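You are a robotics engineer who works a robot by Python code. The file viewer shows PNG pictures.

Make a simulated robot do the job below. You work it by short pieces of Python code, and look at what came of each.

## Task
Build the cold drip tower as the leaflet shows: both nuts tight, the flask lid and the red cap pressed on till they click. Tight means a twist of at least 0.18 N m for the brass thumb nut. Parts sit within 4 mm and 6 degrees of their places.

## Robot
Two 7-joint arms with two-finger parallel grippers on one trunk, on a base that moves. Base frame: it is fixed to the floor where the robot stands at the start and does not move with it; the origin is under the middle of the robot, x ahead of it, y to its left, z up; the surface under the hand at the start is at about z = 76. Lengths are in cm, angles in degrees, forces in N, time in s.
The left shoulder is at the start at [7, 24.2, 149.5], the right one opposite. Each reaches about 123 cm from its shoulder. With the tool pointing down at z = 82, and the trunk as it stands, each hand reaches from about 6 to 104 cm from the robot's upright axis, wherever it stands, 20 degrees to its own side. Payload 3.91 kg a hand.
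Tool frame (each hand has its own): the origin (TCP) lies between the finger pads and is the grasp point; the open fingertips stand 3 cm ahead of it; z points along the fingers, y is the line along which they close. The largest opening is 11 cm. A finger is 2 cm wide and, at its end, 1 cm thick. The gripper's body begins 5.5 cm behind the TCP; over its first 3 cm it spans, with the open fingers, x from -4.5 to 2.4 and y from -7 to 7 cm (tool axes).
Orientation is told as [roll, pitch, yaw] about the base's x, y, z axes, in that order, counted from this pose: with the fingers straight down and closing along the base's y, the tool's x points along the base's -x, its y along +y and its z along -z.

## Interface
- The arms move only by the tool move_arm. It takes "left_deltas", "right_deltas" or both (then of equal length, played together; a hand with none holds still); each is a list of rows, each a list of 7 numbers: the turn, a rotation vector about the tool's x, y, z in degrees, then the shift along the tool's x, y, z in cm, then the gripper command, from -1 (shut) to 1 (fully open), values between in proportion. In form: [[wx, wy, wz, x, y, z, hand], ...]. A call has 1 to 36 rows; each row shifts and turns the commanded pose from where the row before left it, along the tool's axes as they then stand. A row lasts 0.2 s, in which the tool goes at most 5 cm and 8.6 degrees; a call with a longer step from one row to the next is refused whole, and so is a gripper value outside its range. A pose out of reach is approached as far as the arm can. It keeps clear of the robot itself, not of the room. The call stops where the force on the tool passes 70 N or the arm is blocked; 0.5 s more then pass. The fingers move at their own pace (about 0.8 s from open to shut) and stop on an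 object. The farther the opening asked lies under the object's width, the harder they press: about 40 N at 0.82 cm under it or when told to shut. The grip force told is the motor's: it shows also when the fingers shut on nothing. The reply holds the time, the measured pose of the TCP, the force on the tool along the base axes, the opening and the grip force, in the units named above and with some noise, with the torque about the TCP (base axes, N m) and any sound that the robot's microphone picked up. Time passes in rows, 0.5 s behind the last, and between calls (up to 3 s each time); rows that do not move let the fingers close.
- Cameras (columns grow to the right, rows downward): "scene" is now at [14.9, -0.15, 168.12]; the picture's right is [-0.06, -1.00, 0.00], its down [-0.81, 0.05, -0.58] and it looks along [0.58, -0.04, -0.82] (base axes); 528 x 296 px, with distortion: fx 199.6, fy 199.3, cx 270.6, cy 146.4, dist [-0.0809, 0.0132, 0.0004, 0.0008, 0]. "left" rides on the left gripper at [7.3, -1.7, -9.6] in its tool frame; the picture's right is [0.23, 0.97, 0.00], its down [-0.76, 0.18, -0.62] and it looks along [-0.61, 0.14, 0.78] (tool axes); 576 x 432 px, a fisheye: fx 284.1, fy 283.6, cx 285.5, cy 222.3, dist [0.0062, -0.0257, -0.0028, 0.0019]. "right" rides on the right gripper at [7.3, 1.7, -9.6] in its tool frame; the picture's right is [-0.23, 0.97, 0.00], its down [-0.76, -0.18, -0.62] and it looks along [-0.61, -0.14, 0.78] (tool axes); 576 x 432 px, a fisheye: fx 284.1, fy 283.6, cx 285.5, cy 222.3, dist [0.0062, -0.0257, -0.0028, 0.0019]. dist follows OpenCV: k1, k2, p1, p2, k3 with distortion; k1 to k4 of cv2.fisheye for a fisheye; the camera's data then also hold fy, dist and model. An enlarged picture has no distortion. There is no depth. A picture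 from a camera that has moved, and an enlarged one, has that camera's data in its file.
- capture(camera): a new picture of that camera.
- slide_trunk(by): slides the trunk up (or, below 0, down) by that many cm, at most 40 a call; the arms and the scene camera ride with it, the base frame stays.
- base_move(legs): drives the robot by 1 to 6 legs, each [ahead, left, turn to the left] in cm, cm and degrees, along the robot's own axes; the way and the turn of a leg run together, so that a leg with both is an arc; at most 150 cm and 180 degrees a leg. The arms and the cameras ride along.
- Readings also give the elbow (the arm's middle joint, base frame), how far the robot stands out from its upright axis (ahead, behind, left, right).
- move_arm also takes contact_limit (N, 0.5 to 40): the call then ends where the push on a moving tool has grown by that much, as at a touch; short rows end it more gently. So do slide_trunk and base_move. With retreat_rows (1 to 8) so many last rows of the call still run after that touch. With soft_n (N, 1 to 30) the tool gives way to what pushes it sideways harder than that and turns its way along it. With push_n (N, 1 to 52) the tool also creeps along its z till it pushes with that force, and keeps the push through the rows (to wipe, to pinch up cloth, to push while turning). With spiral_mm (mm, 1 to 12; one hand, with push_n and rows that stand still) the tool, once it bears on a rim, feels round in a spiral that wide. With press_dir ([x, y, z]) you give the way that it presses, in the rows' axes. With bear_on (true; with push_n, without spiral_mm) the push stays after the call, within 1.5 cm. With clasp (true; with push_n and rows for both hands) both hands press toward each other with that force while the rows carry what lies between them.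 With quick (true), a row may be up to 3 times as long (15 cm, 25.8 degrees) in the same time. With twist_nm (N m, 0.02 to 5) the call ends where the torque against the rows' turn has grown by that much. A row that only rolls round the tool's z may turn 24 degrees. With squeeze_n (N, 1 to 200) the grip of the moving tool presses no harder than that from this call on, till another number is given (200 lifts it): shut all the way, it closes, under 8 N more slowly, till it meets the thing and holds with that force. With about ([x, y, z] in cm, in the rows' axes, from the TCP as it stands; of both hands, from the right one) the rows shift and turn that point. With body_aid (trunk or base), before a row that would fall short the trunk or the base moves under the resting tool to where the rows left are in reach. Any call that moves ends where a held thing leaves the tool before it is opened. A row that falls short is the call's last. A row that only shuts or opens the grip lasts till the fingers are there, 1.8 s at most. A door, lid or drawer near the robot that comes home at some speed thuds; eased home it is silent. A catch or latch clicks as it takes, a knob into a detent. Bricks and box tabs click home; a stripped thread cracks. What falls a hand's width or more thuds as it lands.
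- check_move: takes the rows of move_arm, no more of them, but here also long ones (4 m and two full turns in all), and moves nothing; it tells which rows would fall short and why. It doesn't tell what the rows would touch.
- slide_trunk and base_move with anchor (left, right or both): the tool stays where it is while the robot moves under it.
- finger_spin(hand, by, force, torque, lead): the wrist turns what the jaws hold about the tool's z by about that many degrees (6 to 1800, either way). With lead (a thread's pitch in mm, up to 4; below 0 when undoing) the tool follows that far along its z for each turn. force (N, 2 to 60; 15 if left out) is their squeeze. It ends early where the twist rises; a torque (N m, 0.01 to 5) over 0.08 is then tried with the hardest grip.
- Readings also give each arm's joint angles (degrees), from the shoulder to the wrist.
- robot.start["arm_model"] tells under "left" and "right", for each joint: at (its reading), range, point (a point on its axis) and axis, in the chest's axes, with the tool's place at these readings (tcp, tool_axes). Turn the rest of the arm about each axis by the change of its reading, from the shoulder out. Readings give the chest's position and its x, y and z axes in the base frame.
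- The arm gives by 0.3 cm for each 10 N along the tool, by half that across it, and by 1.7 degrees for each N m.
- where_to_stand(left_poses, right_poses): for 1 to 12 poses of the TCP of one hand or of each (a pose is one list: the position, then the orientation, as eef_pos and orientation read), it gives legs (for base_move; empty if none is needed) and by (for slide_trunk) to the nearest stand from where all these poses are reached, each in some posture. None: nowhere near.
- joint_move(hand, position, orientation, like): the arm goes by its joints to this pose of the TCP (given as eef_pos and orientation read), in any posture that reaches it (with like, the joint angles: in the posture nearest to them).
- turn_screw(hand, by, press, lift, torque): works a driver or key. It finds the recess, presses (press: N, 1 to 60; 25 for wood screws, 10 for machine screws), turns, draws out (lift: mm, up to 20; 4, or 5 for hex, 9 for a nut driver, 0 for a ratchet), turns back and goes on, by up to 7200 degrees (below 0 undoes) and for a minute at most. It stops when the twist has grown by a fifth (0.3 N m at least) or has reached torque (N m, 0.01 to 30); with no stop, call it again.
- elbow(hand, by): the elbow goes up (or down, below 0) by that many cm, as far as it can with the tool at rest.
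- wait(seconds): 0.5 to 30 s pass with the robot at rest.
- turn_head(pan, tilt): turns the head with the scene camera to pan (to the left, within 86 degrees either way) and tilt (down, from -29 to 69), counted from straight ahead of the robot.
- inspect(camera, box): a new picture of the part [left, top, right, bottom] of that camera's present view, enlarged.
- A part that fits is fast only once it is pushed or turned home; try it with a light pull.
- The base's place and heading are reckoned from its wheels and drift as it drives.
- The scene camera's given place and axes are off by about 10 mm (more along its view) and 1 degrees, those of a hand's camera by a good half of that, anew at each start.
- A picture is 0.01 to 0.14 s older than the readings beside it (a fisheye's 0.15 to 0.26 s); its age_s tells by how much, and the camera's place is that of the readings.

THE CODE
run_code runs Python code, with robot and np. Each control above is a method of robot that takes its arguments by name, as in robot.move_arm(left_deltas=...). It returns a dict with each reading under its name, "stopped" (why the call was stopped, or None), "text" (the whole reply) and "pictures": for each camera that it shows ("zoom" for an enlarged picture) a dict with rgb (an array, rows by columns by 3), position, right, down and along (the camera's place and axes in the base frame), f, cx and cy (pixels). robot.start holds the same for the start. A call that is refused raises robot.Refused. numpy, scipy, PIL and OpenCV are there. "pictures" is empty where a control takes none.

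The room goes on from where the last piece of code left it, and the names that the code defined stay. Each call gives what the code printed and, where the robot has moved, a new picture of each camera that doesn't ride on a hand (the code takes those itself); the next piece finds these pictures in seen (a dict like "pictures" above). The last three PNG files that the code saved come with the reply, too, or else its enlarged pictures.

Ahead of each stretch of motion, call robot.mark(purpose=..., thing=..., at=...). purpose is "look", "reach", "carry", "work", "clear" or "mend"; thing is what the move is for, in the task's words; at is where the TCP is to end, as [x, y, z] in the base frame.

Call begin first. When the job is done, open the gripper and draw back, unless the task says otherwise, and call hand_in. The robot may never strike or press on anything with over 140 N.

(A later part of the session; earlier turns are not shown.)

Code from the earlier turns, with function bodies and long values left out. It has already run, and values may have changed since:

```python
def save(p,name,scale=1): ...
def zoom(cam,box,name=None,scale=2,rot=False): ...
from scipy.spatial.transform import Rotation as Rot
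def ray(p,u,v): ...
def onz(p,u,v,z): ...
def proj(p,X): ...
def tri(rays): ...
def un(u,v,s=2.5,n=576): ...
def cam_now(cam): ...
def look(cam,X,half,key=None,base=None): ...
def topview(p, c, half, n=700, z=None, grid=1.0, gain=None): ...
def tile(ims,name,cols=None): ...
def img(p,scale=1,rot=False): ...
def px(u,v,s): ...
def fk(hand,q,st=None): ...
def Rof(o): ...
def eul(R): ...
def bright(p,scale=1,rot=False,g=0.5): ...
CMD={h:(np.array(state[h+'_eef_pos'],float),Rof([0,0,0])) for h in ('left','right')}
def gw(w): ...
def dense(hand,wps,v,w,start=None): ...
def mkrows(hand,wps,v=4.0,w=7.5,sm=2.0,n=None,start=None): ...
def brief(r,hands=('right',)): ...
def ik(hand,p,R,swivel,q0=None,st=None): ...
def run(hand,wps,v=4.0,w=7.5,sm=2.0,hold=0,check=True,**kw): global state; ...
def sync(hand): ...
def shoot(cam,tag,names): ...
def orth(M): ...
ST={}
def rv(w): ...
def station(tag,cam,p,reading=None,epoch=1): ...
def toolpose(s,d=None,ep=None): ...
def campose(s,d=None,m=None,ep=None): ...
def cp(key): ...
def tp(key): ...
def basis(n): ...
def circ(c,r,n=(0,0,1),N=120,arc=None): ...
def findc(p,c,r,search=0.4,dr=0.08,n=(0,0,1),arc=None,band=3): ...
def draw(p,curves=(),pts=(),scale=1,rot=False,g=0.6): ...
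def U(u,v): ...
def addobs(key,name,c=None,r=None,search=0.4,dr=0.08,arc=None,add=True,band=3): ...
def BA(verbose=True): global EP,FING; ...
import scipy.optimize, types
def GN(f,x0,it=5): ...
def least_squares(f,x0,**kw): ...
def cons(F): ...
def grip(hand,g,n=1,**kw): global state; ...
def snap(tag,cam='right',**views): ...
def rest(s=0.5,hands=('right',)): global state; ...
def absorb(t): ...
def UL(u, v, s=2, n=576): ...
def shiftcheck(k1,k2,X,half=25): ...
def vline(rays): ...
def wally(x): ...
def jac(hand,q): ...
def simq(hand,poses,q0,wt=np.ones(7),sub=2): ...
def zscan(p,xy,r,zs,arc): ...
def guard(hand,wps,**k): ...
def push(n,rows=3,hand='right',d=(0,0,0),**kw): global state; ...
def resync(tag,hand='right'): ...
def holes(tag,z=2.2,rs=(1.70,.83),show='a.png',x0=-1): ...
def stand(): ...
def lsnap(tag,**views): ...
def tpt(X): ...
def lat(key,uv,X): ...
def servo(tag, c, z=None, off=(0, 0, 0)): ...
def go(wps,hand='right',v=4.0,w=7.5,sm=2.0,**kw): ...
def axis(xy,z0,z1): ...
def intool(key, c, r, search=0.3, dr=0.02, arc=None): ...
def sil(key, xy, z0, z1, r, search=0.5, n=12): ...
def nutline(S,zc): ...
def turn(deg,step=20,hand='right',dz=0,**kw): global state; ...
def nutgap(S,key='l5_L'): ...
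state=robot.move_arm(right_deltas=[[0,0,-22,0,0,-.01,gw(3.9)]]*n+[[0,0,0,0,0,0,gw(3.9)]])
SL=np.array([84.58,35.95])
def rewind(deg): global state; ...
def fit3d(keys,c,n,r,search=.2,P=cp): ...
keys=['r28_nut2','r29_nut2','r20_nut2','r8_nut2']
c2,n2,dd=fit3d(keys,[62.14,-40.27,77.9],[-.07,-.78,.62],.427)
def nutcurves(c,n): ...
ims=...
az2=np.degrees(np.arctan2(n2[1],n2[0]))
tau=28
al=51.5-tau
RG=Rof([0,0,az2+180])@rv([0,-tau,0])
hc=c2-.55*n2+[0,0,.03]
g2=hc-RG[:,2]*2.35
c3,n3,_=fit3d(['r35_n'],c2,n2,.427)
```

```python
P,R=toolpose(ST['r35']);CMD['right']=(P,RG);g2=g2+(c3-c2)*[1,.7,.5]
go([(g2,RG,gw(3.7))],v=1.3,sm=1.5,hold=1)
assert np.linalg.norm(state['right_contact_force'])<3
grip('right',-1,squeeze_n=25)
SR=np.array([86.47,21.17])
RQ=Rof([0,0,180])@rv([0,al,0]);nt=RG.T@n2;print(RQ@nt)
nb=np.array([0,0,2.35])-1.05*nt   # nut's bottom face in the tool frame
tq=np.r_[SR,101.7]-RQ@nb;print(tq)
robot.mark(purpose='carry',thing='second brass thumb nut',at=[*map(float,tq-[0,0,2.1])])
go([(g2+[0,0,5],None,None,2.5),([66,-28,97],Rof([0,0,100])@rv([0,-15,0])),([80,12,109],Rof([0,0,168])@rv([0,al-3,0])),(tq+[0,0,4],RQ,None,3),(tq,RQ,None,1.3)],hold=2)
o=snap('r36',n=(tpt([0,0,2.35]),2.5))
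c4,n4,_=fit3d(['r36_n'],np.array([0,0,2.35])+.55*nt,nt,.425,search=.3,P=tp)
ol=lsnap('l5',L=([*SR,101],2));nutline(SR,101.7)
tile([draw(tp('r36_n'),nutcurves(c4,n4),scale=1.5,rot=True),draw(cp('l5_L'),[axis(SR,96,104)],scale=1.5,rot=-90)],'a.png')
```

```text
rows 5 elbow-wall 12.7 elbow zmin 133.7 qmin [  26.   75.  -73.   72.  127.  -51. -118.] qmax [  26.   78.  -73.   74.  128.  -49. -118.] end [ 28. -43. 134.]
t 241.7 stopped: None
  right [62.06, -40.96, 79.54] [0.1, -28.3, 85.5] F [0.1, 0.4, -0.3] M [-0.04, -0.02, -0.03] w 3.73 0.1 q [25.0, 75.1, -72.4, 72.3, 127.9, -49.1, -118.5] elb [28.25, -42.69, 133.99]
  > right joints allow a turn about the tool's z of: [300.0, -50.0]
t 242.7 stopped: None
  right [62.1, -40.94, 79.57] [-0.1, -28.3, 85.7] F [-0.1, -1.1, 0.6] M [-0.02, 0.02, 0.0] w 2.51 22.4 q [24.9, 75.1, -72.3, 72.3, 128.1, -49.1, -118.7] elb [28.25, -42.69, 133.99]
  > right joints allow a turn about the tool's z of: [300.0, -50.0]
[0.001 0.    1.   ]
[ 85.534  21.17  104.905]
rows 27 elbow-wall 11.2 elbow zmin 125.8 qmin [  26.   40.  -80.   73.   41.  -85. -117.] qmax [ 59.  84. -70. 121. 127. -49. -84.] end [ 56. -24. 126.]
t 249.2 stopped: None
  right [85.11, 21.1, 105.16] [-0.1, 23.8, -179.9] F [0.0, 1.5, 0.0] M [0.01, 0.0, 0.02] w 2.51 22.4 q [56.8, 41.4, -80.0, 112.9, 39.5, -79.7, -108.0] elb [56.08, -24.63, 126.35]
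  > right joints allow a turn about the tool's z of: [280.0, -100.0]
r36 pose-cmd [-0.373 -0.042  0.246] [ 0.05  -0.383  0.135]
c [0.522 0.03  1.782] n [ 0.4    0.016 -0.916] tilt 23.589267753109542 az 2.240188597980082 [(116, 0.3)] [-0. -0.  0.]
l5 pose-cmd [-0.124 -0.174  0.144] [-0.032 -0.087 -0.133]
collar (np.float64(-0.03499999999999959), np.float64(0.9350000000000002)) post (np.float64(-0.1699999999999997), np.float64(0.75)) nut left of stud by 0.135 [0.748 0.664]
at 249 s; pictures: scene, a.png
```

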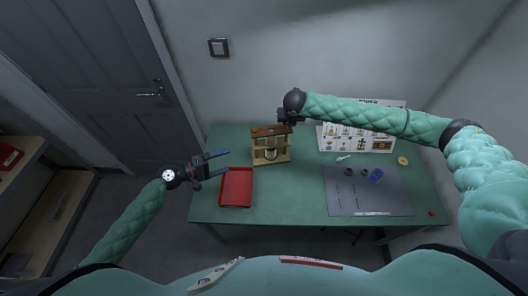

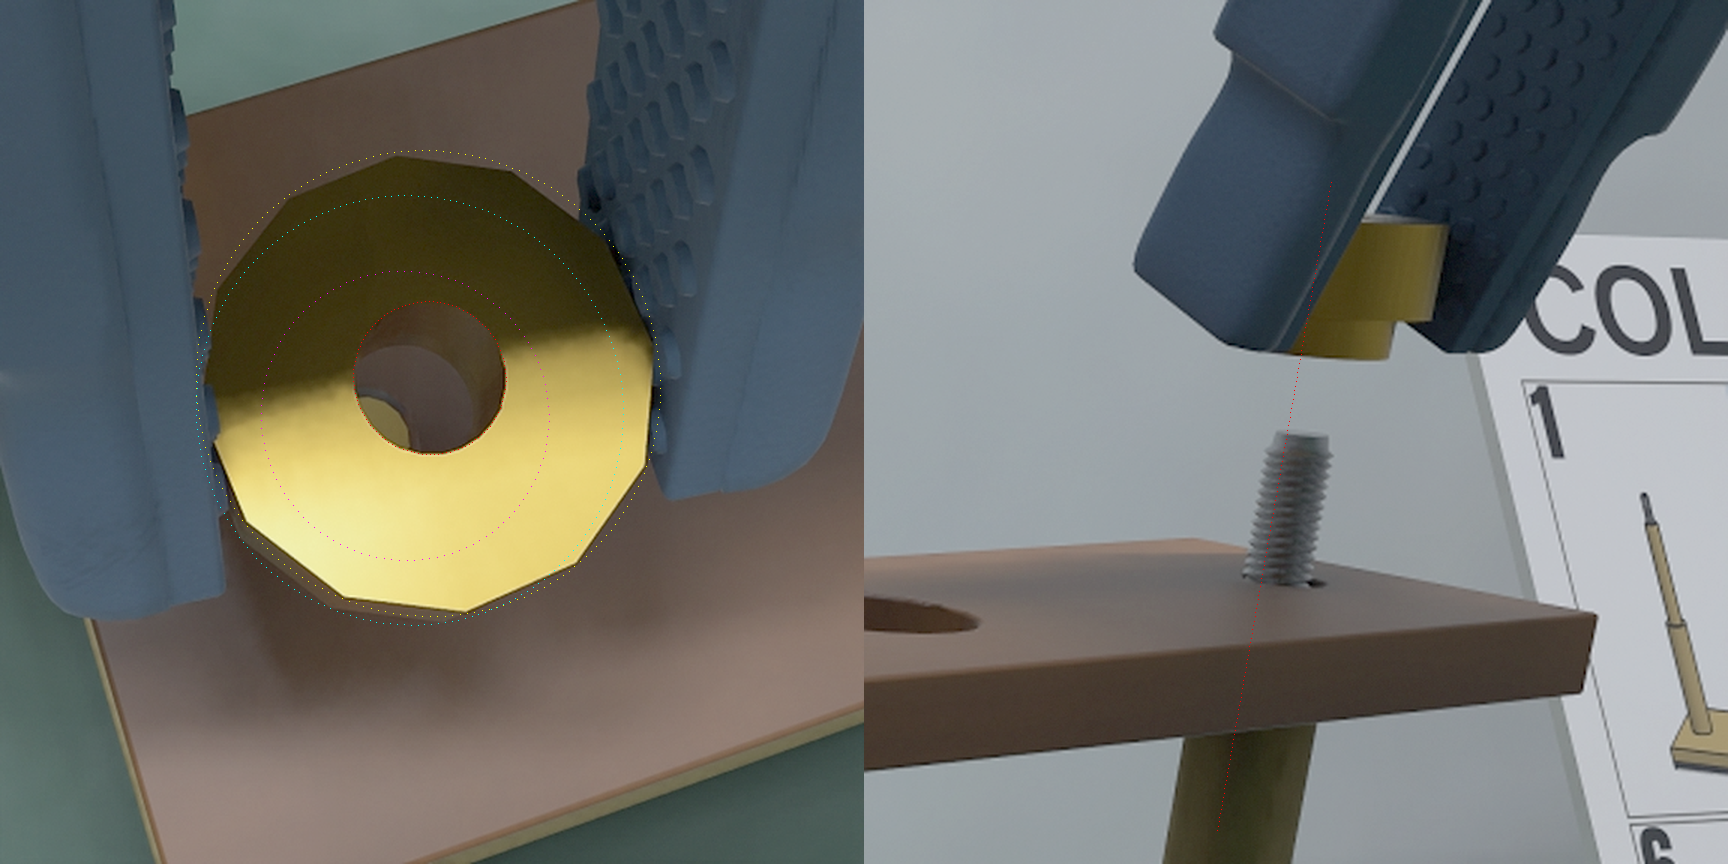

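```python
P,R=toolpose(ST['r36']);nbw=P+R@(c4-1.6*n4);print('nut bottom',nbw,'axis',R@n4)
pts=np.array([onz(cp('r36_n'),*un(u,v,1.5),100.96)[:2] for u,v in [(360,396),(378,398),(393,406),(404,421),(409,436),(409,446)]])
s=scipy.optimize.least_squares(lambda c:np.linalg.norm(pts-c,axis=1)-.3,onz(cp('r36_n'),*un(362,443,1.5),100.96)[:2]);print('stud',s.x,s.fun,'d',s.x-nbw[:2])
```

```text
nut bottom [ 86.368  21.128 102.134] axis [-0.005 -0.017  1.   ]
stud [86.373 20.967] [-0.    -0.     0.002 -0.003  0.001  0.001] d [ 0.004 -0.161]
at 249 s; pictures: none, as the robot has not moved
```

```python
p0=CMD['right'][0]+[0,-.04,0]
go([(p0+[0,0,-.8],None,None,.3),(p0+[0,0,-2.8],)],v=.18,sm=.01,contact_limit=6)
ol=lsnap('l5',L=([*SR,100.5],2))
o=snap('r37',n=(tpt([0,0,2.35]),2.5))
tile([draw(tp('r37_n'),nutcurves(c4,n4),scale=1.5,rot=True),draw(cp('l5_L'),[axis(SR,96,104)],scale=1.5,rot=-90)],'a.png')
```

```text
rows 14 elbow-wall 34.7 elbow zmin 125.5 qmin [  56.   41.  -81.  111.   39.  -80. -108.] qmax [  57.   41.  -80.  112.   40.  -78. -108.] end [ 56. -24. 126.]
t 252.6 stopped: stopped in row 14 (right hand): the force on the tool changed by as much as was asked; the commanded pose now lies on the row's line, as far along as the tool got
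  right [85.25, 21.08, 102.74] [0.0, 23.8, -179.9] F [0.1, -2.8, 1.5] M [-0.03, 0.0, 0.01] w 2.51 22.6 q [55.6, 41.0, -80.7, 111.3, 38.1, -78.2, -108.0] elb [55.84, -24.16, 125.25]
  > right joints allow a turn about the tool's z of: [280.0, -100.0]
  > stopped in row 14 (right hand): the force on the tool changed by as much as was asked; the commanded pose now lies on the row's line, as far along as the tool got
l5 pose-cmd [-0.045 -0.177  0.227] [ 0.011 -0.077 -0.149]
r37 pose-cmd [-0.052  0.069  0.028] [ 0.013 -0.045  0.018]
at 253 s; pictures: scene, a.png
```

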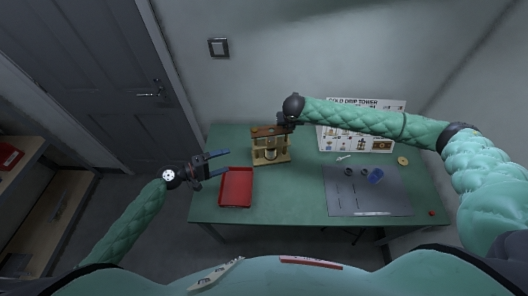

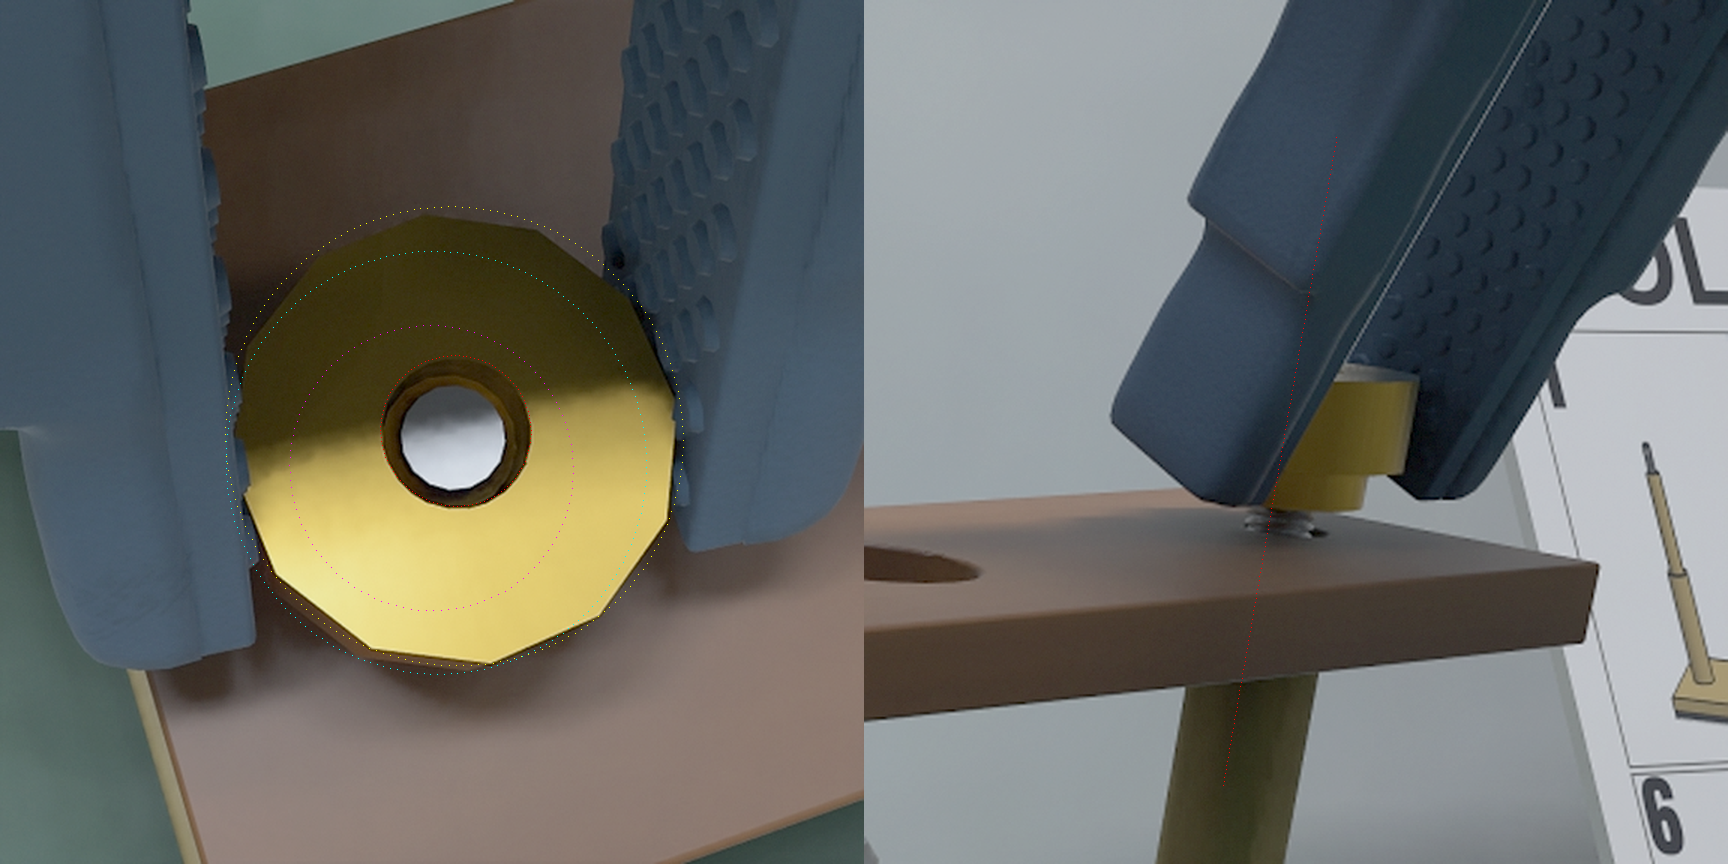

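```python
robot.mark(purpose='work',thing='second brass thumb nut',at=[86.4,21.05,102.8])
grip('right',gw(3.8));sync('right')
SR=np.array([86.42,21.05])
go([([*SR,103.25],Rof([0,0,195]))],w=6,sm=1,hold=2)
o=snap('r38',n=(tpt([0,0,3]),2.5))
f=intool('r38_n',[0,0,2.05],.425,search=.5)
ol=lsnap('l5',L=([*SR,100.5],2))
tile([draw(tp('r38_n'),[axis([0,0],1,5.5)],pts=[f['pts']],scale=1.5,rot=True),draw(cp('l5_L'),[axis(SR,96,104)],scale=1.5,rot=-90)],'a.png')
```

```text
t 253.3 stopped: None
  right [85.34, 21.31, 102.82] [0.0, 23.7, -179.8] F [0.0, 0.2, -0.1] M [-0.01, -0.01, 0.01] w 3.81 0.2 q [55.6, 40.9, -80.8, 111.3, 38.1, -78.2, -108.0] elb [55.94, -24.2, 125.31]
  > right joints allow a turn about the tool's z of: [280.0, -100.0]
rows 6 elbow-wall 35.1 elbow zmin 126.0 qmin [  56.   37.  -81.  101.   42.  -86. -133.] qmax [  61.   41.  -81.  110.   66.  -79. -111.] end [ 59. -22. 128.]
t 255.0 stopped: None
  right [86.3, 20.94, 103.32] [-0.2, 0.0, -164.8] F [0.8, -0.3, -0.9] M [-0.06, -0.01, 0.0] w 3.81 0.0 q [60.9, 37.8, -80.8, 101.4, 65.5, -85.3, -132.6] elb [59.37, -21.85, 127.95]
  > right joints allow a turn about the tool's z of: [330.0, -40.0]
r38 pose-cmd [-0.121 -0.105  0.04 ] [ 0.16 -0.09  0.21]
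r38_n at z [ 0.139 -0.202  2.05 ] 0.431 by size [ 0.238 -0.174  1.887] 0.19 114
l5 pose-cmd [-0.074 -0.137  0.239] [-0.064 -0.06  -0.148]
at 255 s; pictures: scene, a.png
```

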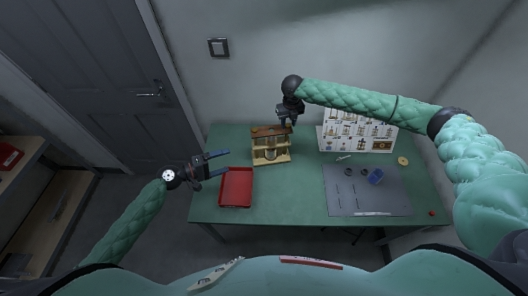

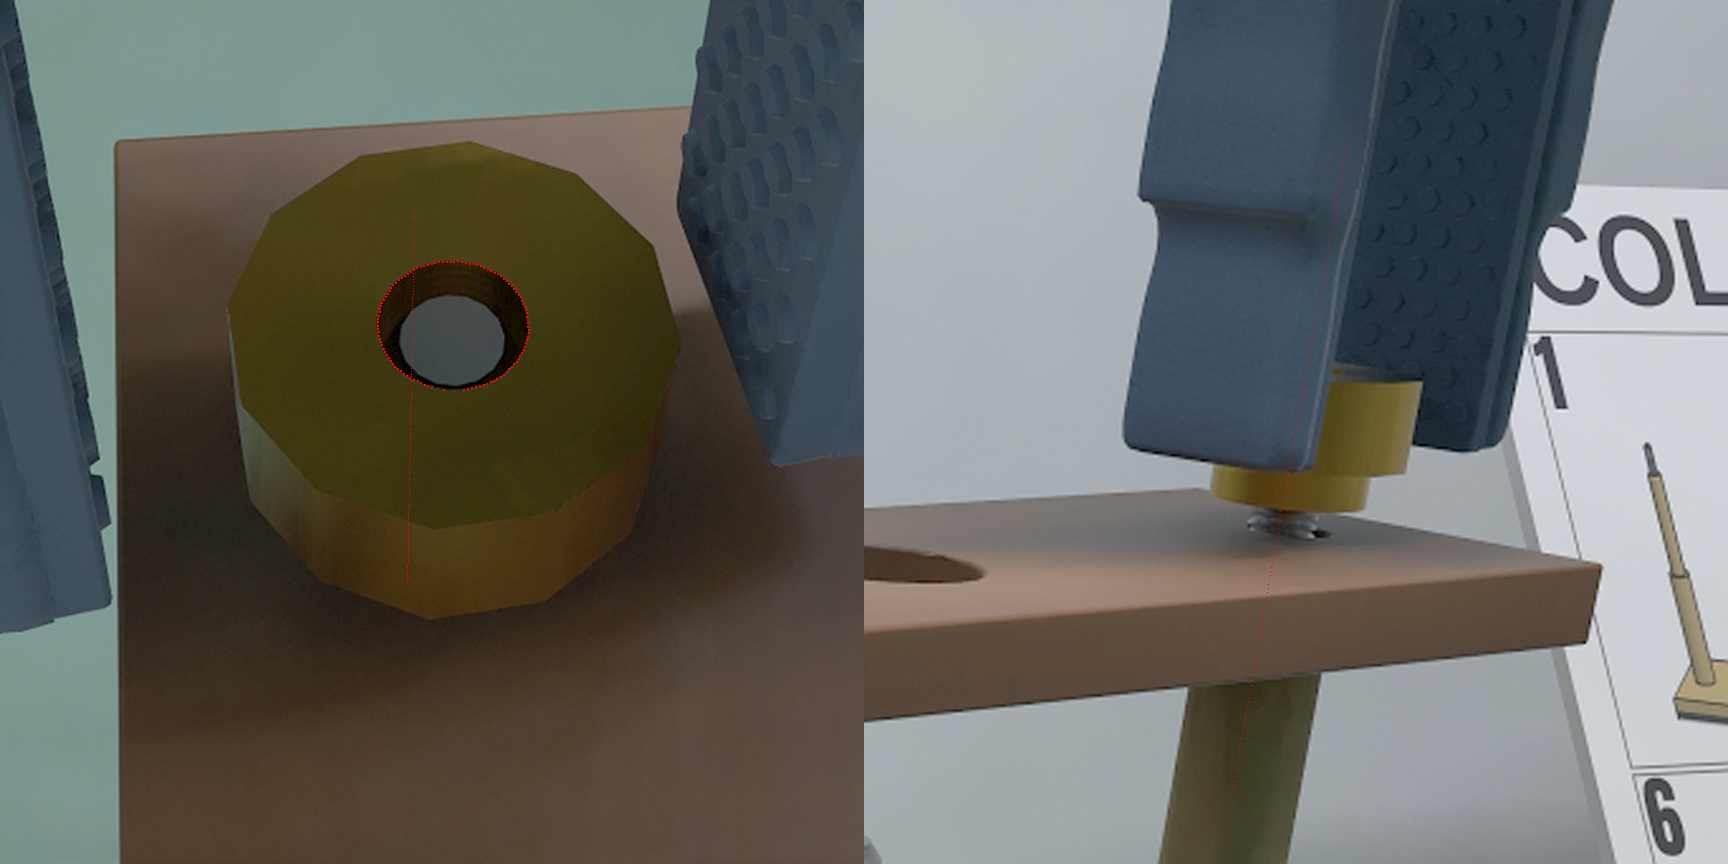

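```python
run('right',[(CMD['right'][0]+[.1,.17,-.1],Rof([0,0,191]),gw(3))],sm=.01,check=False)
grip('right',-1,squeeze_n=15)
nutgap(SR)
turn(300,step=20,push_n=3,twist_nm=.12)
ol=lsnap('l5',L=([*SR,100.5],2));nutgap(SR)
rewind(300)
o=snap('r39',n=(tpt([0,0,3]),2.5))
f=intool('r39_n',[0,0,2.05],.425,search=.5)
tile([draw(tp('r39_n'),[axis([0,0],1,5.5)],pts=[f['pts']],scale=1.5,rot=True),draw(cp('l5_L'),[axis(SR,96,104)],scale=1.5,rot=-90)],'a.png')
```

```text
t 255.8 stopped: None
  right [86.39, 21.1, 103.04] [0.0, 0.1, -168.9] F [-0.3, 0.2, -0.3] M [0.01, 0.01, -0.02] w 3.05 0.0 q [60.4, 37.5, -80.3, 101.1, 65.3, -85.6, -128.7] elb [59.34, -21.68, 127.92]
  > right joints allow a turn about the tool's z of: [330.0, -40.0]
t 257.7 stopped: None
  right [86.33, 21.1, 103.03] [0.0, 0.0, -168.9] F [0.5, 2.2, 0.7] M [0.05, 0.0, 0.02] w 2.48 12.3 q [60.4, 37.4, -80.3, 101.0, 65.4, -85.7, -128.8] elb [59.38, -21.55, 127.6]
  > right joints allow a turn about the tool's z of: [330.0, -40.0]
collar edges [(98.98, 0.09), (99.68, 0.35), (100.09, 0.54), (100.16, 0.17)]
t 261.9 stopped: None
  right [86.29, 21.12, 102.98] [-0.2, 0.2, -109.2] F [-0.1, 5.0, 0.9] M [0.19, -0.01, 0.02] w 2.48 11.7 q [25.2, 12.9, -26.3, 100.9, 24.5, -116.6, 140.6] elb [45.63, -1.92, 102.72]
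  > right joints allow a turn about the tool's z of: [30.0, -340.0]
l5 pose-cmd [-0.082 -0.12   0.033] [-0.048 -0.054 -0.151]
collar edges [(99.28, 0.05), (99.36, 0.25), (99.79, 0.24), (99.84, 0.08)]
t 263.4 stopped: None
  right [86.32, 21.13, 102.93] [-0.1, 0.1, -109.4] F [-0.2, 0.3, 0.9] M [0.01, -0.03, 0.02] w 3.55 0.0 q [25.2, 12.8, -26.4, 100.8, 24.5, -116.6, 140.8] elb [45.61, -1.63, 102.83]
  > right joints allow a turn about the tool's z of: [30.0, -340.0]
t 266.8 stopped: None
  right [86.37, 20.99, 102.8] [0.0, -0.2, -168.7] F [0.3, -0.2, 0.1] M [0.0, 0.0, 0.01] w 3.55 0.1 q [60.4, 37.5, -80.4, 101.0, 65.2, -85.6, -129.0] elb [59.67, -21.62, 127.73]
  > right joints allow a turn about the tool's z of: [330.0, -40.0]
r39 pose-cmd [0.021 0.111 0.073] [ 0.026 -0.111 -0.   ]
r39_n at z [-0.124 -0.157  2.05 ] 0.441 by size [ 0.136 -0.086  1.636] 0.2 120
at 267 s; pictures: scene, a.png
```

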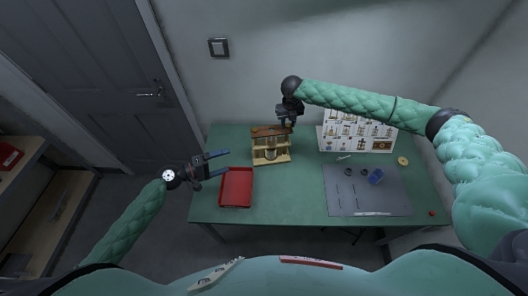

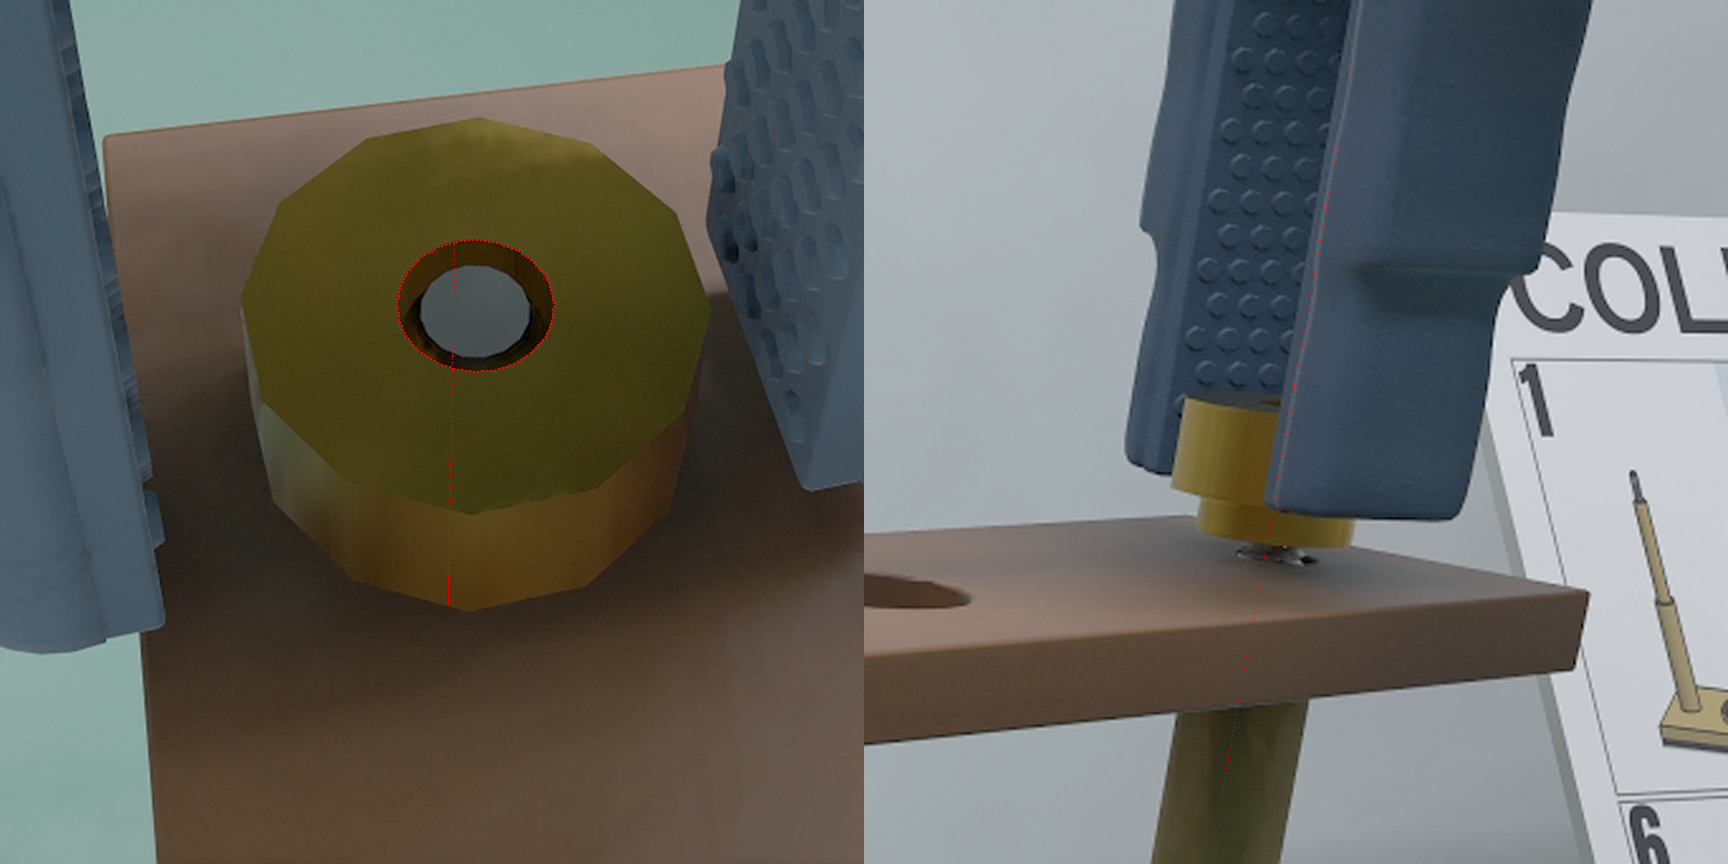

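```python
run('right',[(CMD['right'][0]+[.04,.09,.12],None,gw(3))],sm=.01,check=False)
for k in range(2):
    grip('right',-1,squeeze_n=15)
    r=turn(300,step=20,dz=.1,twist_nm=.12)
    assert not r['stopped']
    rewind(300 if k==0 else 270)
grip('right',-1,squeeze_n=35)
rows=[[0,0,a,0,0,a/360*.125,-1] for a in [20]*7+[15,10]+[5]*16]
state=robot.move_arm(right_deltas=rows,twist_nm=.2);brief(state);sync('right')
ol=lsnap('l5',L=([*SR,100.5],2));nutgap(SR)
o=snap('r39',n=(tpt([0,0,3]),2.5))
tile([draw(tp('r39_n'),[axis([0,0],1,5.5)],scale=1.5,rot=True),draw(cp('l5_L'),[axis(SR,96,104)],scale=1.5,rot=-90)],'a.png')
```

```text
t 267.6 stopped: None
  right [86.48, 21.11, 103.12] [0.0, -0.3, -168.9] F [-0.5, 0.1, -0.3] M [0.02, 0.02, 0.02] w 2.98 0.1 q [60.4, 37.3, -80.3, 100.9, 65.4, -85.9, -128.7] elb [59.51, -21.1, 127.77]
  > right joints allow a turn about the tool's z of: [330.0, -40.0]
t 269.5 stopped: None
  right [86.5, 21.06, 103.08] [0.2, -0.1, -168.9] F [-1.2, 1.3, -0.2] M [0.01, -0.04, -0.01] w 2.48 11.9 q [60.4, 37.4, -80.4, 101.1, 65.1, -85.8, -128.6] elb [59.33, -21.51, 127.68]
  > right joints allow a turn about the tool's z of: [330.0, -40.0]
t 273.0 stopped: None
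  right [86.52, 21.16, 102.91] [0.2, -0.2, -109.3] F [-0.8, -1.7, 0.4] M [-0.01, 0.14, 0.02] w 2.48 12.1 q [34.7, 25.5, -43.8, 100.9, 42.6, -107.6, 155.8] elb [50.38, -12.16, 109.97]
  > right joints allow a turn about the tool's z of: [30.0, -340.0]
t 273.8 stopped: None
  right [86.49, 21.22, 103.02] [0.0, 0.0, -109.2] F [0.3, 0.4, -0.1] M [0.01, -0.05, 0.01] w 3.56 0.1 q [34.6, 25.5, -43.6, 100.9, 42.8, -107.5, 155.6] elb [50.38, -12.16, 109.97]
  > right joints allow a turn about the tool's z of: [30.0, -340.0]
t 276.9 stopped: None
  right [86.49, 21.21, 103.01] [0.2, 0.2, -168.8] F [0.1, -0.5, 0.0] M [0.01, 0.01, -0.02] w 3.56 0.0 q [66.2, 37.8, -88.2, 101.0, 68.5, -81.1, -126.7] elb [61.12, -21.79, 131.44]
  > right joints allow a turn about the tool's z of: [330.0, -40.0]
t 278.6 stopped: None
  right [86.46, 20.93, 103.03] [0.1, 0.0, -168.9] F [-0.9, -2.3, 1.5] M [0.03, -0.06, 0.0] w 2.47 12.2 q [66.2, 37.8, -88.0, 100.9, 68.7, -81.1, -126.8] elb [61.14, -21.73, 131.57]
  > right joints allow a turn about the tool's z of: [330.0, -40.0]
t 282.1 stopped: None
  right [86.31, 21.06, 102.92] [0.0, -0.2, -109.2] F [-0.9, -1.4, 1.1] M [0.0, 0.0, 0.03] w 2.47 12.6 q [34.9, 25.7, -44.0, 100.8, 42.9, -107.3, 155.8] elb [50.63, -12.52, 109.93]
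  > right joints allow a turn about the tool's z of: [30.0, -340.0]
t 282.6 stopped: None
  right [86.51, 21.23, 102.85] [-0.2, 0.1, -109.2] F [0.6, 0.2, -0.6] M [0.01, 0.0, 0.0] w 3.6 0.1 q [34.8, 25.6, -43.8, 100.7, 43.0, -107.1, 155.8] elb [50.91, -12.51, 109.85]
  > right joints allow a turn about the tool's z of: [30.0, -340.0]
t 285.5 stopped: None
  right [86.41, 21.03, 102.89] [0.2, -0.2, 161.1] F [-0.3, 0.2, -0.5] M [0.02, -0.01, 0.0] w 3.6 0.0 q [64.4, 37.7, -85.7, 100.8, 67.7, -82.6, -97.4] elb [60.62, -21.92, 130.23]
  > right joints allow a turn about the tool's z of: [300.0, -70.0]
t 286.9 stopped: None
  right [86.4, 21.03, 102.87] [-0.2, 0.0, 161.3] F [-0.6, 0.0, 0.5] M [0.0, -0.04, -0.03] w 2.43 31.2 q [64.2, 37.9, -85.6, 101.0, 67.5, -82.2, -97.5] elb [60.48, -22.12, 130.16]
  > right joints allow a turn about the tool's z of: [300.0, -70.0]
t 290.6 stopped: stopped in row 15 (right hand): the torque grew by the amount asked; the commanded pose is now the measured one
  right [86.44, 21.03, 102.81] [-0.2, 0.0, -30.1] F [-1.6, 0.7, 0.9] M [0.09, -0.04, -0.12] w 2.43 31.7 q [45.1, 32.7, -59.6, 100.6, 54.0, -97.9, 85.1] elb [54.37, -17.78, 117.51]
  > right joints allow a turn about the tool's z of: [110.0, -270.0]
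  > stopped in row 15 (right hand): the torque grew by the amount asked; the commanded pose is now the measured one
l5 pose-cmd [-0.026 -0.099  0.028] [-0.071 -0.121 -0.142]
collar edges [(99.04, 0.1), (99.15, 0.17), (99.51, 0.07), (99.57, 0.31), (99.61, 0.07), (99.64, 0.05)]
r39 pose-cmd [ 0.048  0.036 -0.029] [ 0.05   0.023 -0.026]
at 291 s; pictures: scene, a.png
```

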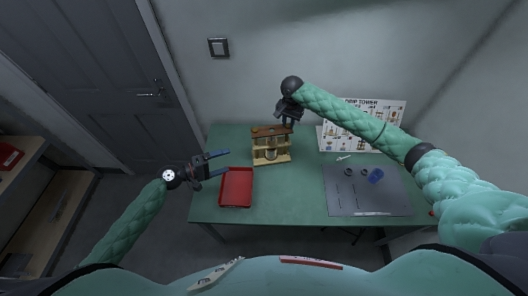

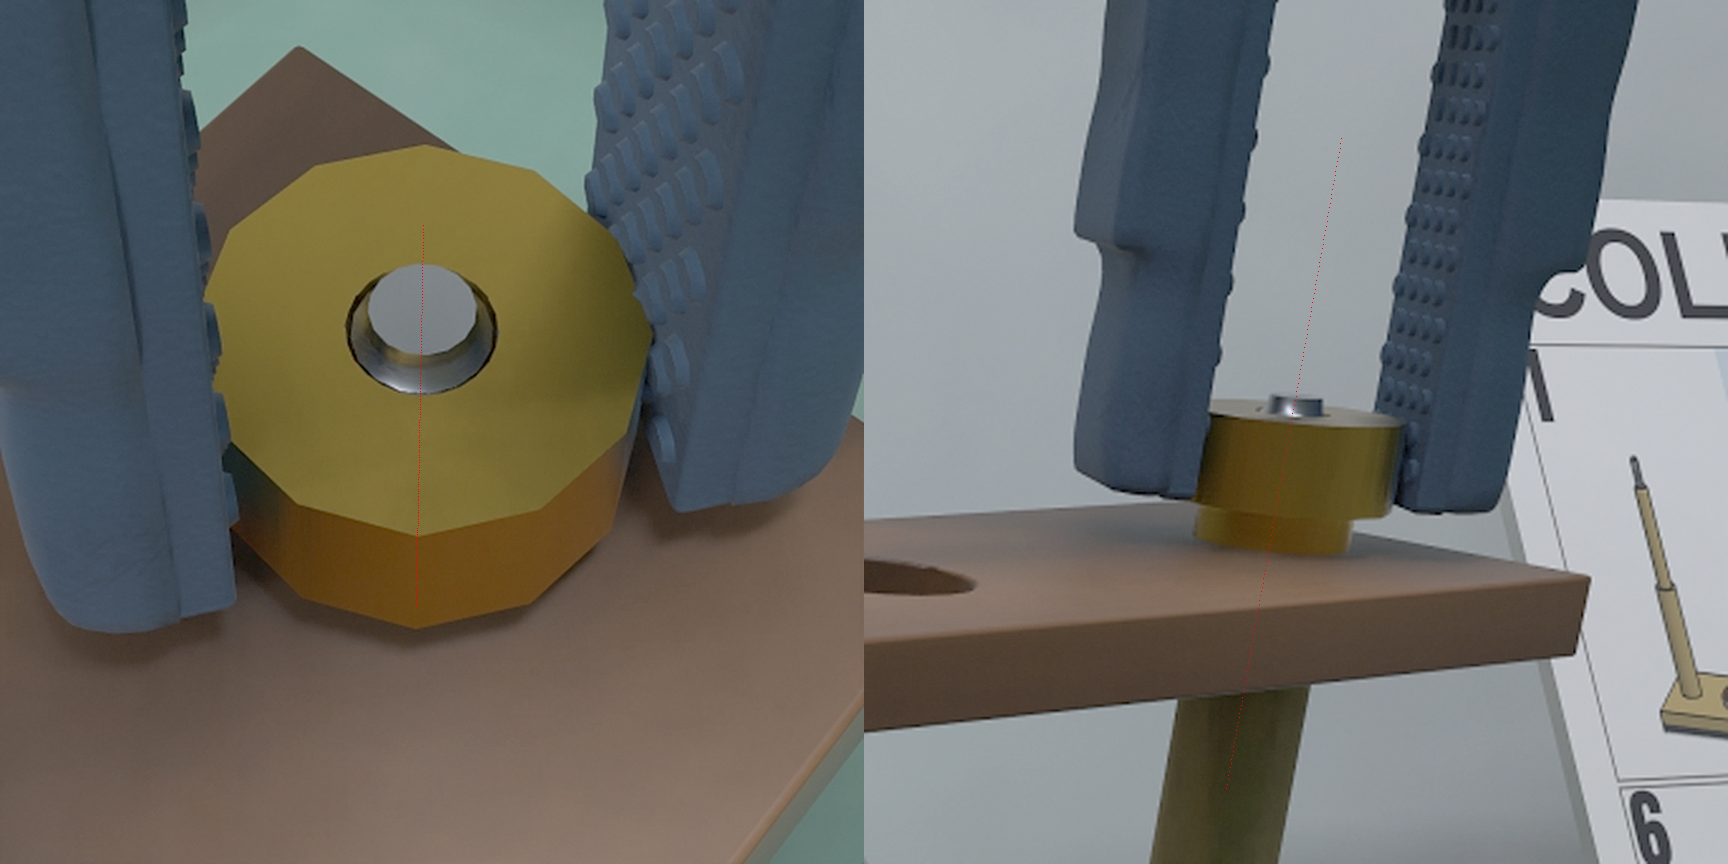

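```python
turn(4,step=2)
t0_=tri([ray(cp('s1_mid'),*px(964,527,2.5)),ray(cp('r0_wide'),*un(282,1088))]);print(t0_)
ims=[addobs(k,'t',t0_[0],2.8,search=.5,dr=.15,add=False) for k in ('r0_wide','s1_mid','r8_tank','r12_tank','r24_tank')]
tile(ims,'a.png',3)
```

```text
t 291.3 stopped: None
  right [86.44, 21.03, 102.81] [-0.2, 0.1, -33.4] F [0.2, 0.2, 1.3] M [0.05, -0.05, 0.27] w 2.44 32.0 q [44.7, 32.5, -58.9, 100.6, 53.6, -98.3, 88.0] elb [54.61, -17.59, 116.96]
  > right joints allow a turn about the tool's z of: [100.0, -270.0]
(array([ 67.73 , -22.142,  85.144]), [0.06699791701497439, 0.0669979170149728])
r0_wide t [ 67.851 -22.241  85.144] 2.873 rms 0.35 114
s1_mid t [ 67.783 -22.099  85.144] 2.87 rms 0.38 114
r8_tank t [ 67.804 -22.206  85.144] 2.66 rms 0.28 83
r12_tank t [ 67.714 -22.129  85.144] 2.875 rms 0.20 48
r24_tank t [ 67.88  -21.921  85.144] 2.847 rms 0.40 37
at 291 s; pictures: scene, a.png
```

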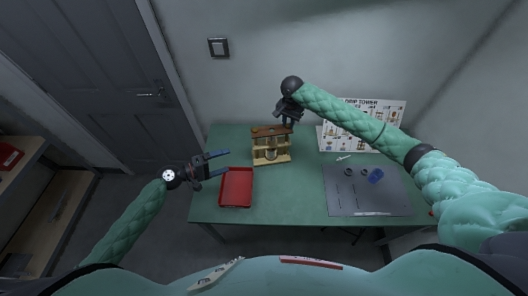

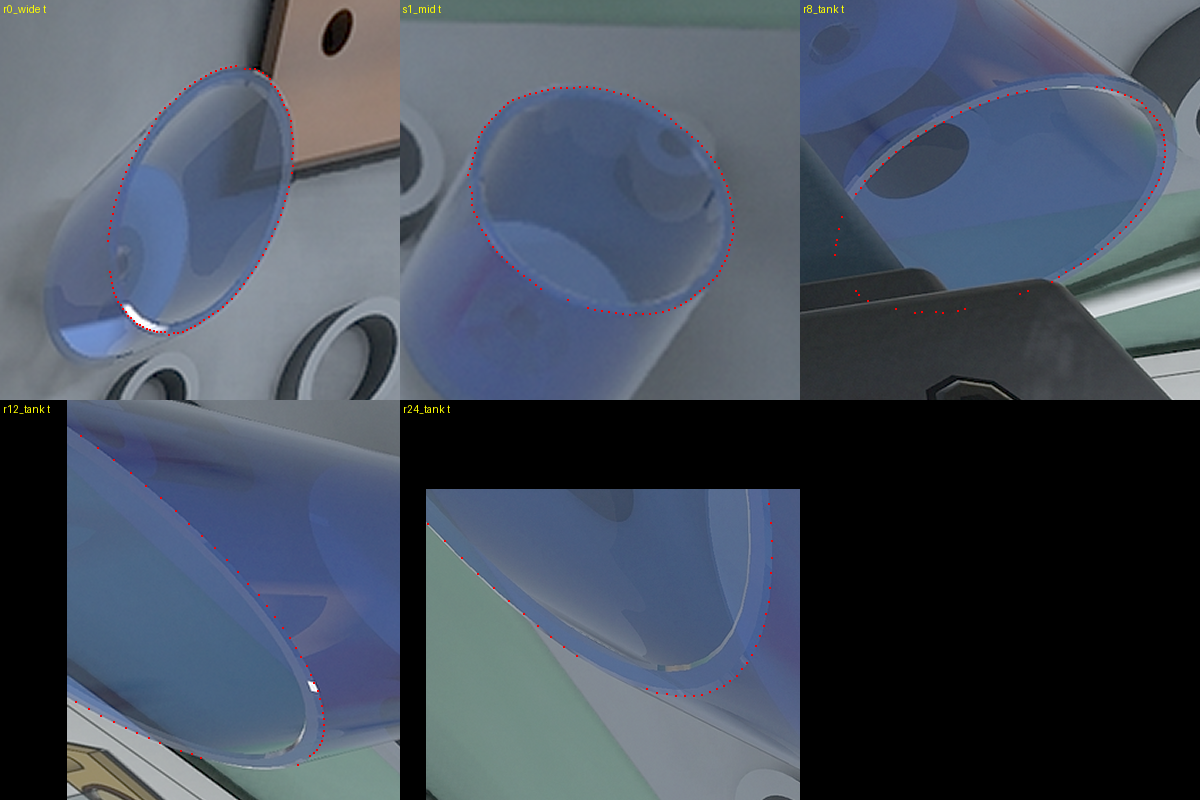

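```python
robot.mark(purpose='clear',thing='second brass thumb nut',at=[*map(float,SR),108])
grip('right',gw(4.5));sync('right')
o=snap('r40',R=([*SR,100.9],2),L=([84.7,36,100.9],2),C=([85.5,28.6,99.2],2.5))
ims=[addobs('r40_R','x',[*SR,100.96],.3,search=.3,dr=.02,add=False),addobs('r40_C','x',[85.5,28.5,99.2],1.31,search=.5,dr=.02,add=False)]
TC=ims[1].fit['c'][:2]
TK=np.array([67.8,-22.13]);RB=Rof([0,0,0])
robot.mark(purpose='reach',thing='blue flask',at=[*map(float,TK),84.6])
go([([*SR,107.5],None,None,3),([80,12,107],[0,0,-25],gw(6)),([*(TK+[1,2]),96],RB,gw(8)),([*TK,90.5],RB,None,2.5)],hold=2)
o=snap('r41',t=([*TK,84],4.5),rod=([82.5,-11,77],6))
ims+=[addobs('r41_t','x',[*TK,85.15],2.87,search=.4,dr=.02,add=False)]
tile(ims,'a.png');tile([bright(p,1.3,True) for p in o],'b.png')
```

```text
t 292.0 stopped: None
  right [86.45, 21.02, 102.76] [-0.4, 0.0, -33.9] F [0.9, 0.1, 0.3] M [-0.02, 0.03, 0.02] w 4.53 0.0 q [44.6, 32.4, -58.9, 100.6, 53.6, -98.4, 88.5] elb [54.4, -17.83, 117.09]
  > right joints allow a turn about the tool's z of: [100.0, -270.0]
r40 pose-cmd [ 0.019  0.042 -0.043] [ 0.067  0.025 -0.005]
r40_R x [ 86.463  21.052 100.96 ] 0.302 rms 0.24 119
r40_C x [85.59  28.424 99.2  ] 1.302 rms 0.46 86
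rows 18 elbow-wall 13.7 elbow zmin 117.4 qmin [  23.   32.  -59.  101.   54. -102.   33.] qmax [ 46.  76. -55. 115.  66. -63.  89.] end [ 28. -43. 134.]
t 296.8 stopped: None
  right [67.87, -22.08, 90.29] [0.4, -0.1, -0.1] F [0.0, 0.2, 0.6] M [0.01, 0.03, -0.01] w 7.86 0.0 q [22.3, 73.9, -57.0, 105.3, 64.2, -62.6, 32.2] elb [28.68, -42.63, 133.53]
  > right joints allow a turn about the tool's z of: [140.0, -200.0]
r41 pose-cmd [ 0.11   0.053 -0.228] [ 0.372 -0.106 -0.02 ]
r41_t x [ 67.812 -22.021  85.15 ] 2.873 rms 0.32 104
at 297 s; pictures: scene, a.png, b.png
```

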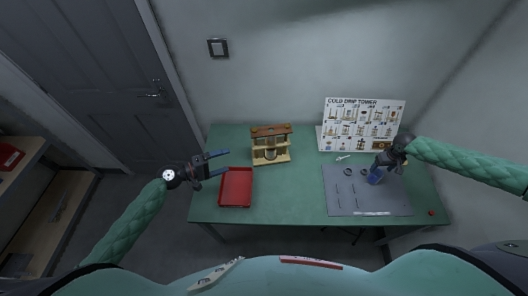

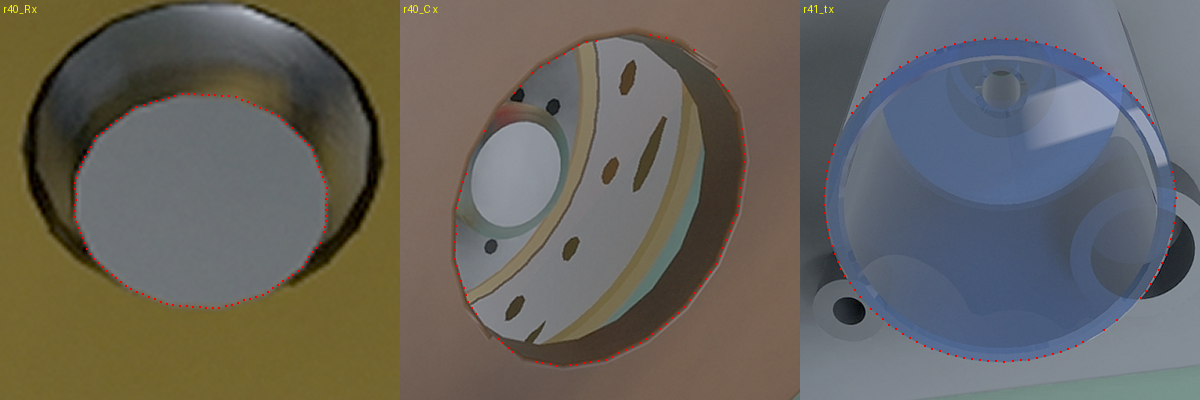

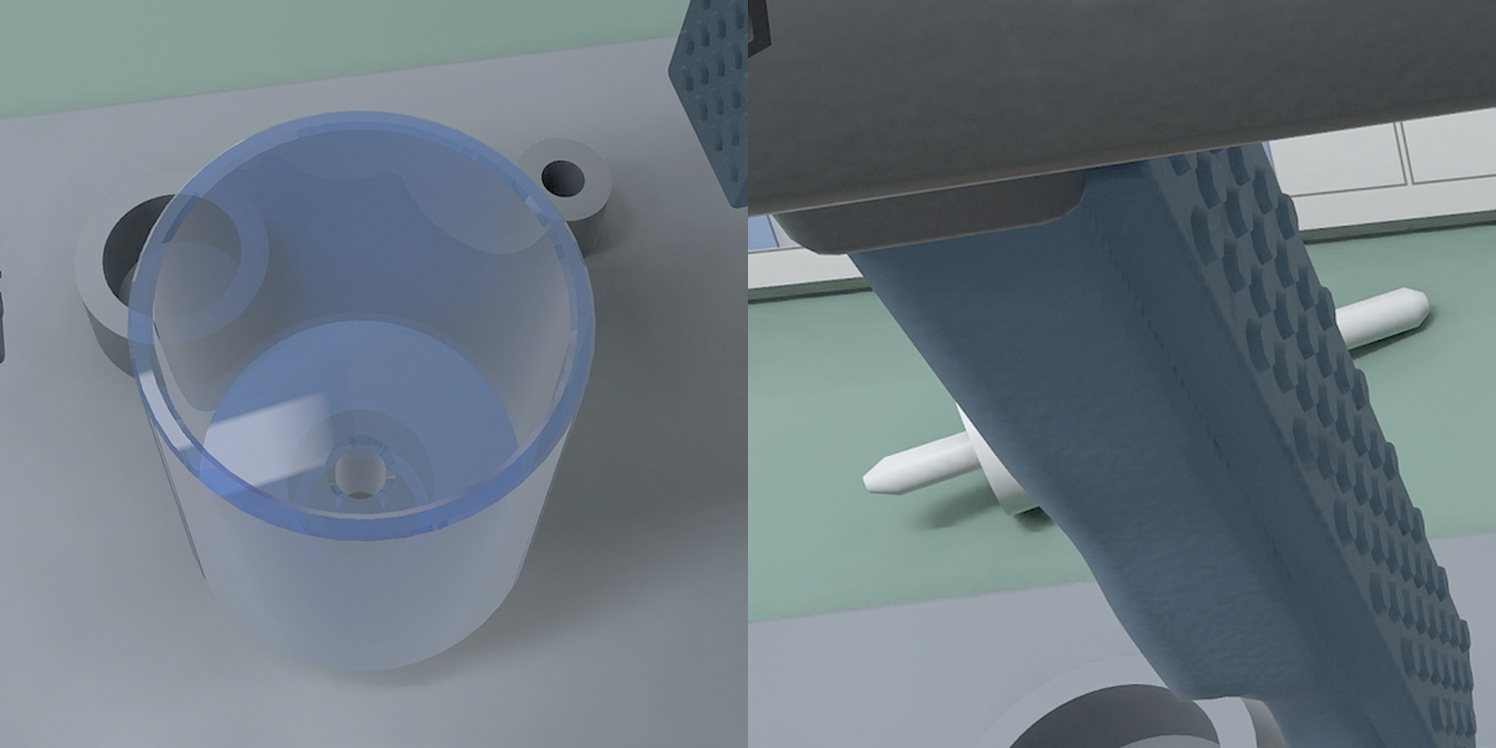

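```python
resync('r41');g=ims[2].fit['c'][:2]*.7+CMD['right'][0][:2]*.3
go([([*g,84.6],RB,gw(7.4))],v=2,sm=1.5,hold=1)
assert np.linalg.norm(state['right_contact_force'])<3
grip('right',-1,squeeze_n=18)
RB2=Rof([0,0,35])
robot.mark(purpose='carry',thing='blue flask',at=[*map(float,TC),105.5])
go([([*g,90],None,None,3),([76,6,110],[0,0,22]),([82,23,113.5],RB2),([*TC,112.5],RB2,None,2.5),([*TC,108],RB2,None,1.3)],hold=2)
o=snap('r42',t=(tpt([0,0,3]),5),R=([*SR,100.9],2),L=([84.7,35.95,100.9],2))
f=intool('r42_t',[0,0,-.55],2.87)
ol=lsnap('l5',L=([*TC,100.5],3.5))
tile([draw(tp('r42_t'),[axis([0,0],-1,8),circ([0,0,6.25],2.87,N=200),circ([0,0,5.85],.4)],pts=[f['pts']],scale=1.5,rot=True),draw(cp('l5_L'),[axis(TC,96,104),circ([*TC,99.2],1.3)],scale=1.5,rot=-90)],'a.png')
ims=[addobs('r42_R','x',[*SR,100.96],.3,search=.4,dr=.02,add=False),addobs('r42_L','x',[84.7,35.95,100.96],.3,search=.4,dr=.02,add=False)];tile(ims,'b.png')
```

```text
rows 5 elbow-wall 14.0 elbow zmin 129.9 qmin [ 21.  70. -59. 100.  62. -63.  31.] qmax [ 22.  73. -57. 105.  64. -61.  32.] end [ 29. -42. 130.]
t 298.2 stopped: None
  right [68.0, -22.08, 84.55] [0.0, 0.0, 0.0] F [0.9, -0.6, -0.4] M [0.01, -0.03, 0.02] w 7.58 0.1 q [21.9, 70.2, -59.6, 100.1, 61.7, -59.9, 31.5] elb [29.68, -40.97, 130.55]
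  > right joints allow a turn about the tool's z of: [220.0, -200.0]
t 299.8 stopped: None
  right [68.0, -22.06, 84.54] [-0.1, -0.1, 0.1] F [0.8, 0.2, 0.6] M [0.02, -0.03, 0.0] w 5.77 15.8 q [21.9, 70.2, -59.6, 100.2, 61.4, -59.9, 31.6] elb [29.68, -40.97, 130.55]
  > right joints allow a turn about the tool's z of: [220.0, -200.0]
rows 24 elbow-wall 14.3 elbow zmin 121.1 qmin [  22.   28.  -66.  101.   59. -103.   28.] qmax [ 54.  73. -57. 118.  64. -61.  34.] end [ 59. -14. 121.]
t 305.7 stopped: None
  right [85.42, 28.44, 107.95] [-0.2, 0.0, 35.2] F [-0.2, -0.9, -1.5] M [0.0, 0.0, -0.01] w 5.77 15.9 q [52.6, 28.9, -65.9, 102.4, 58.6, -99.6, 28.4] elb [59.86, -14.52, 120.98]
  > right joints allow a turn about the tool's z of: [160.0, -210.0]
r42 pose-cmd [-0.121  0.068  0.015] [-0.189 -0.058  0.211]
r42_t at z [ 0.156  0.038 -0.55 ] 2.845 by size [ 0.095  0.022 -0.472] 0.28 105
l5 pose-cmd [-0.126 -0.164  0.063] [-0.093 -0.075 -0.145]
r42_R x [ 86.468  20.815 100.96 ] 0.303 rms 0.28 118
r42_L x [ 84.738  35.779 100.96 ] 0.303 rms 0.31 97
at 306 s; pictures: scene, a.png, b.png
```

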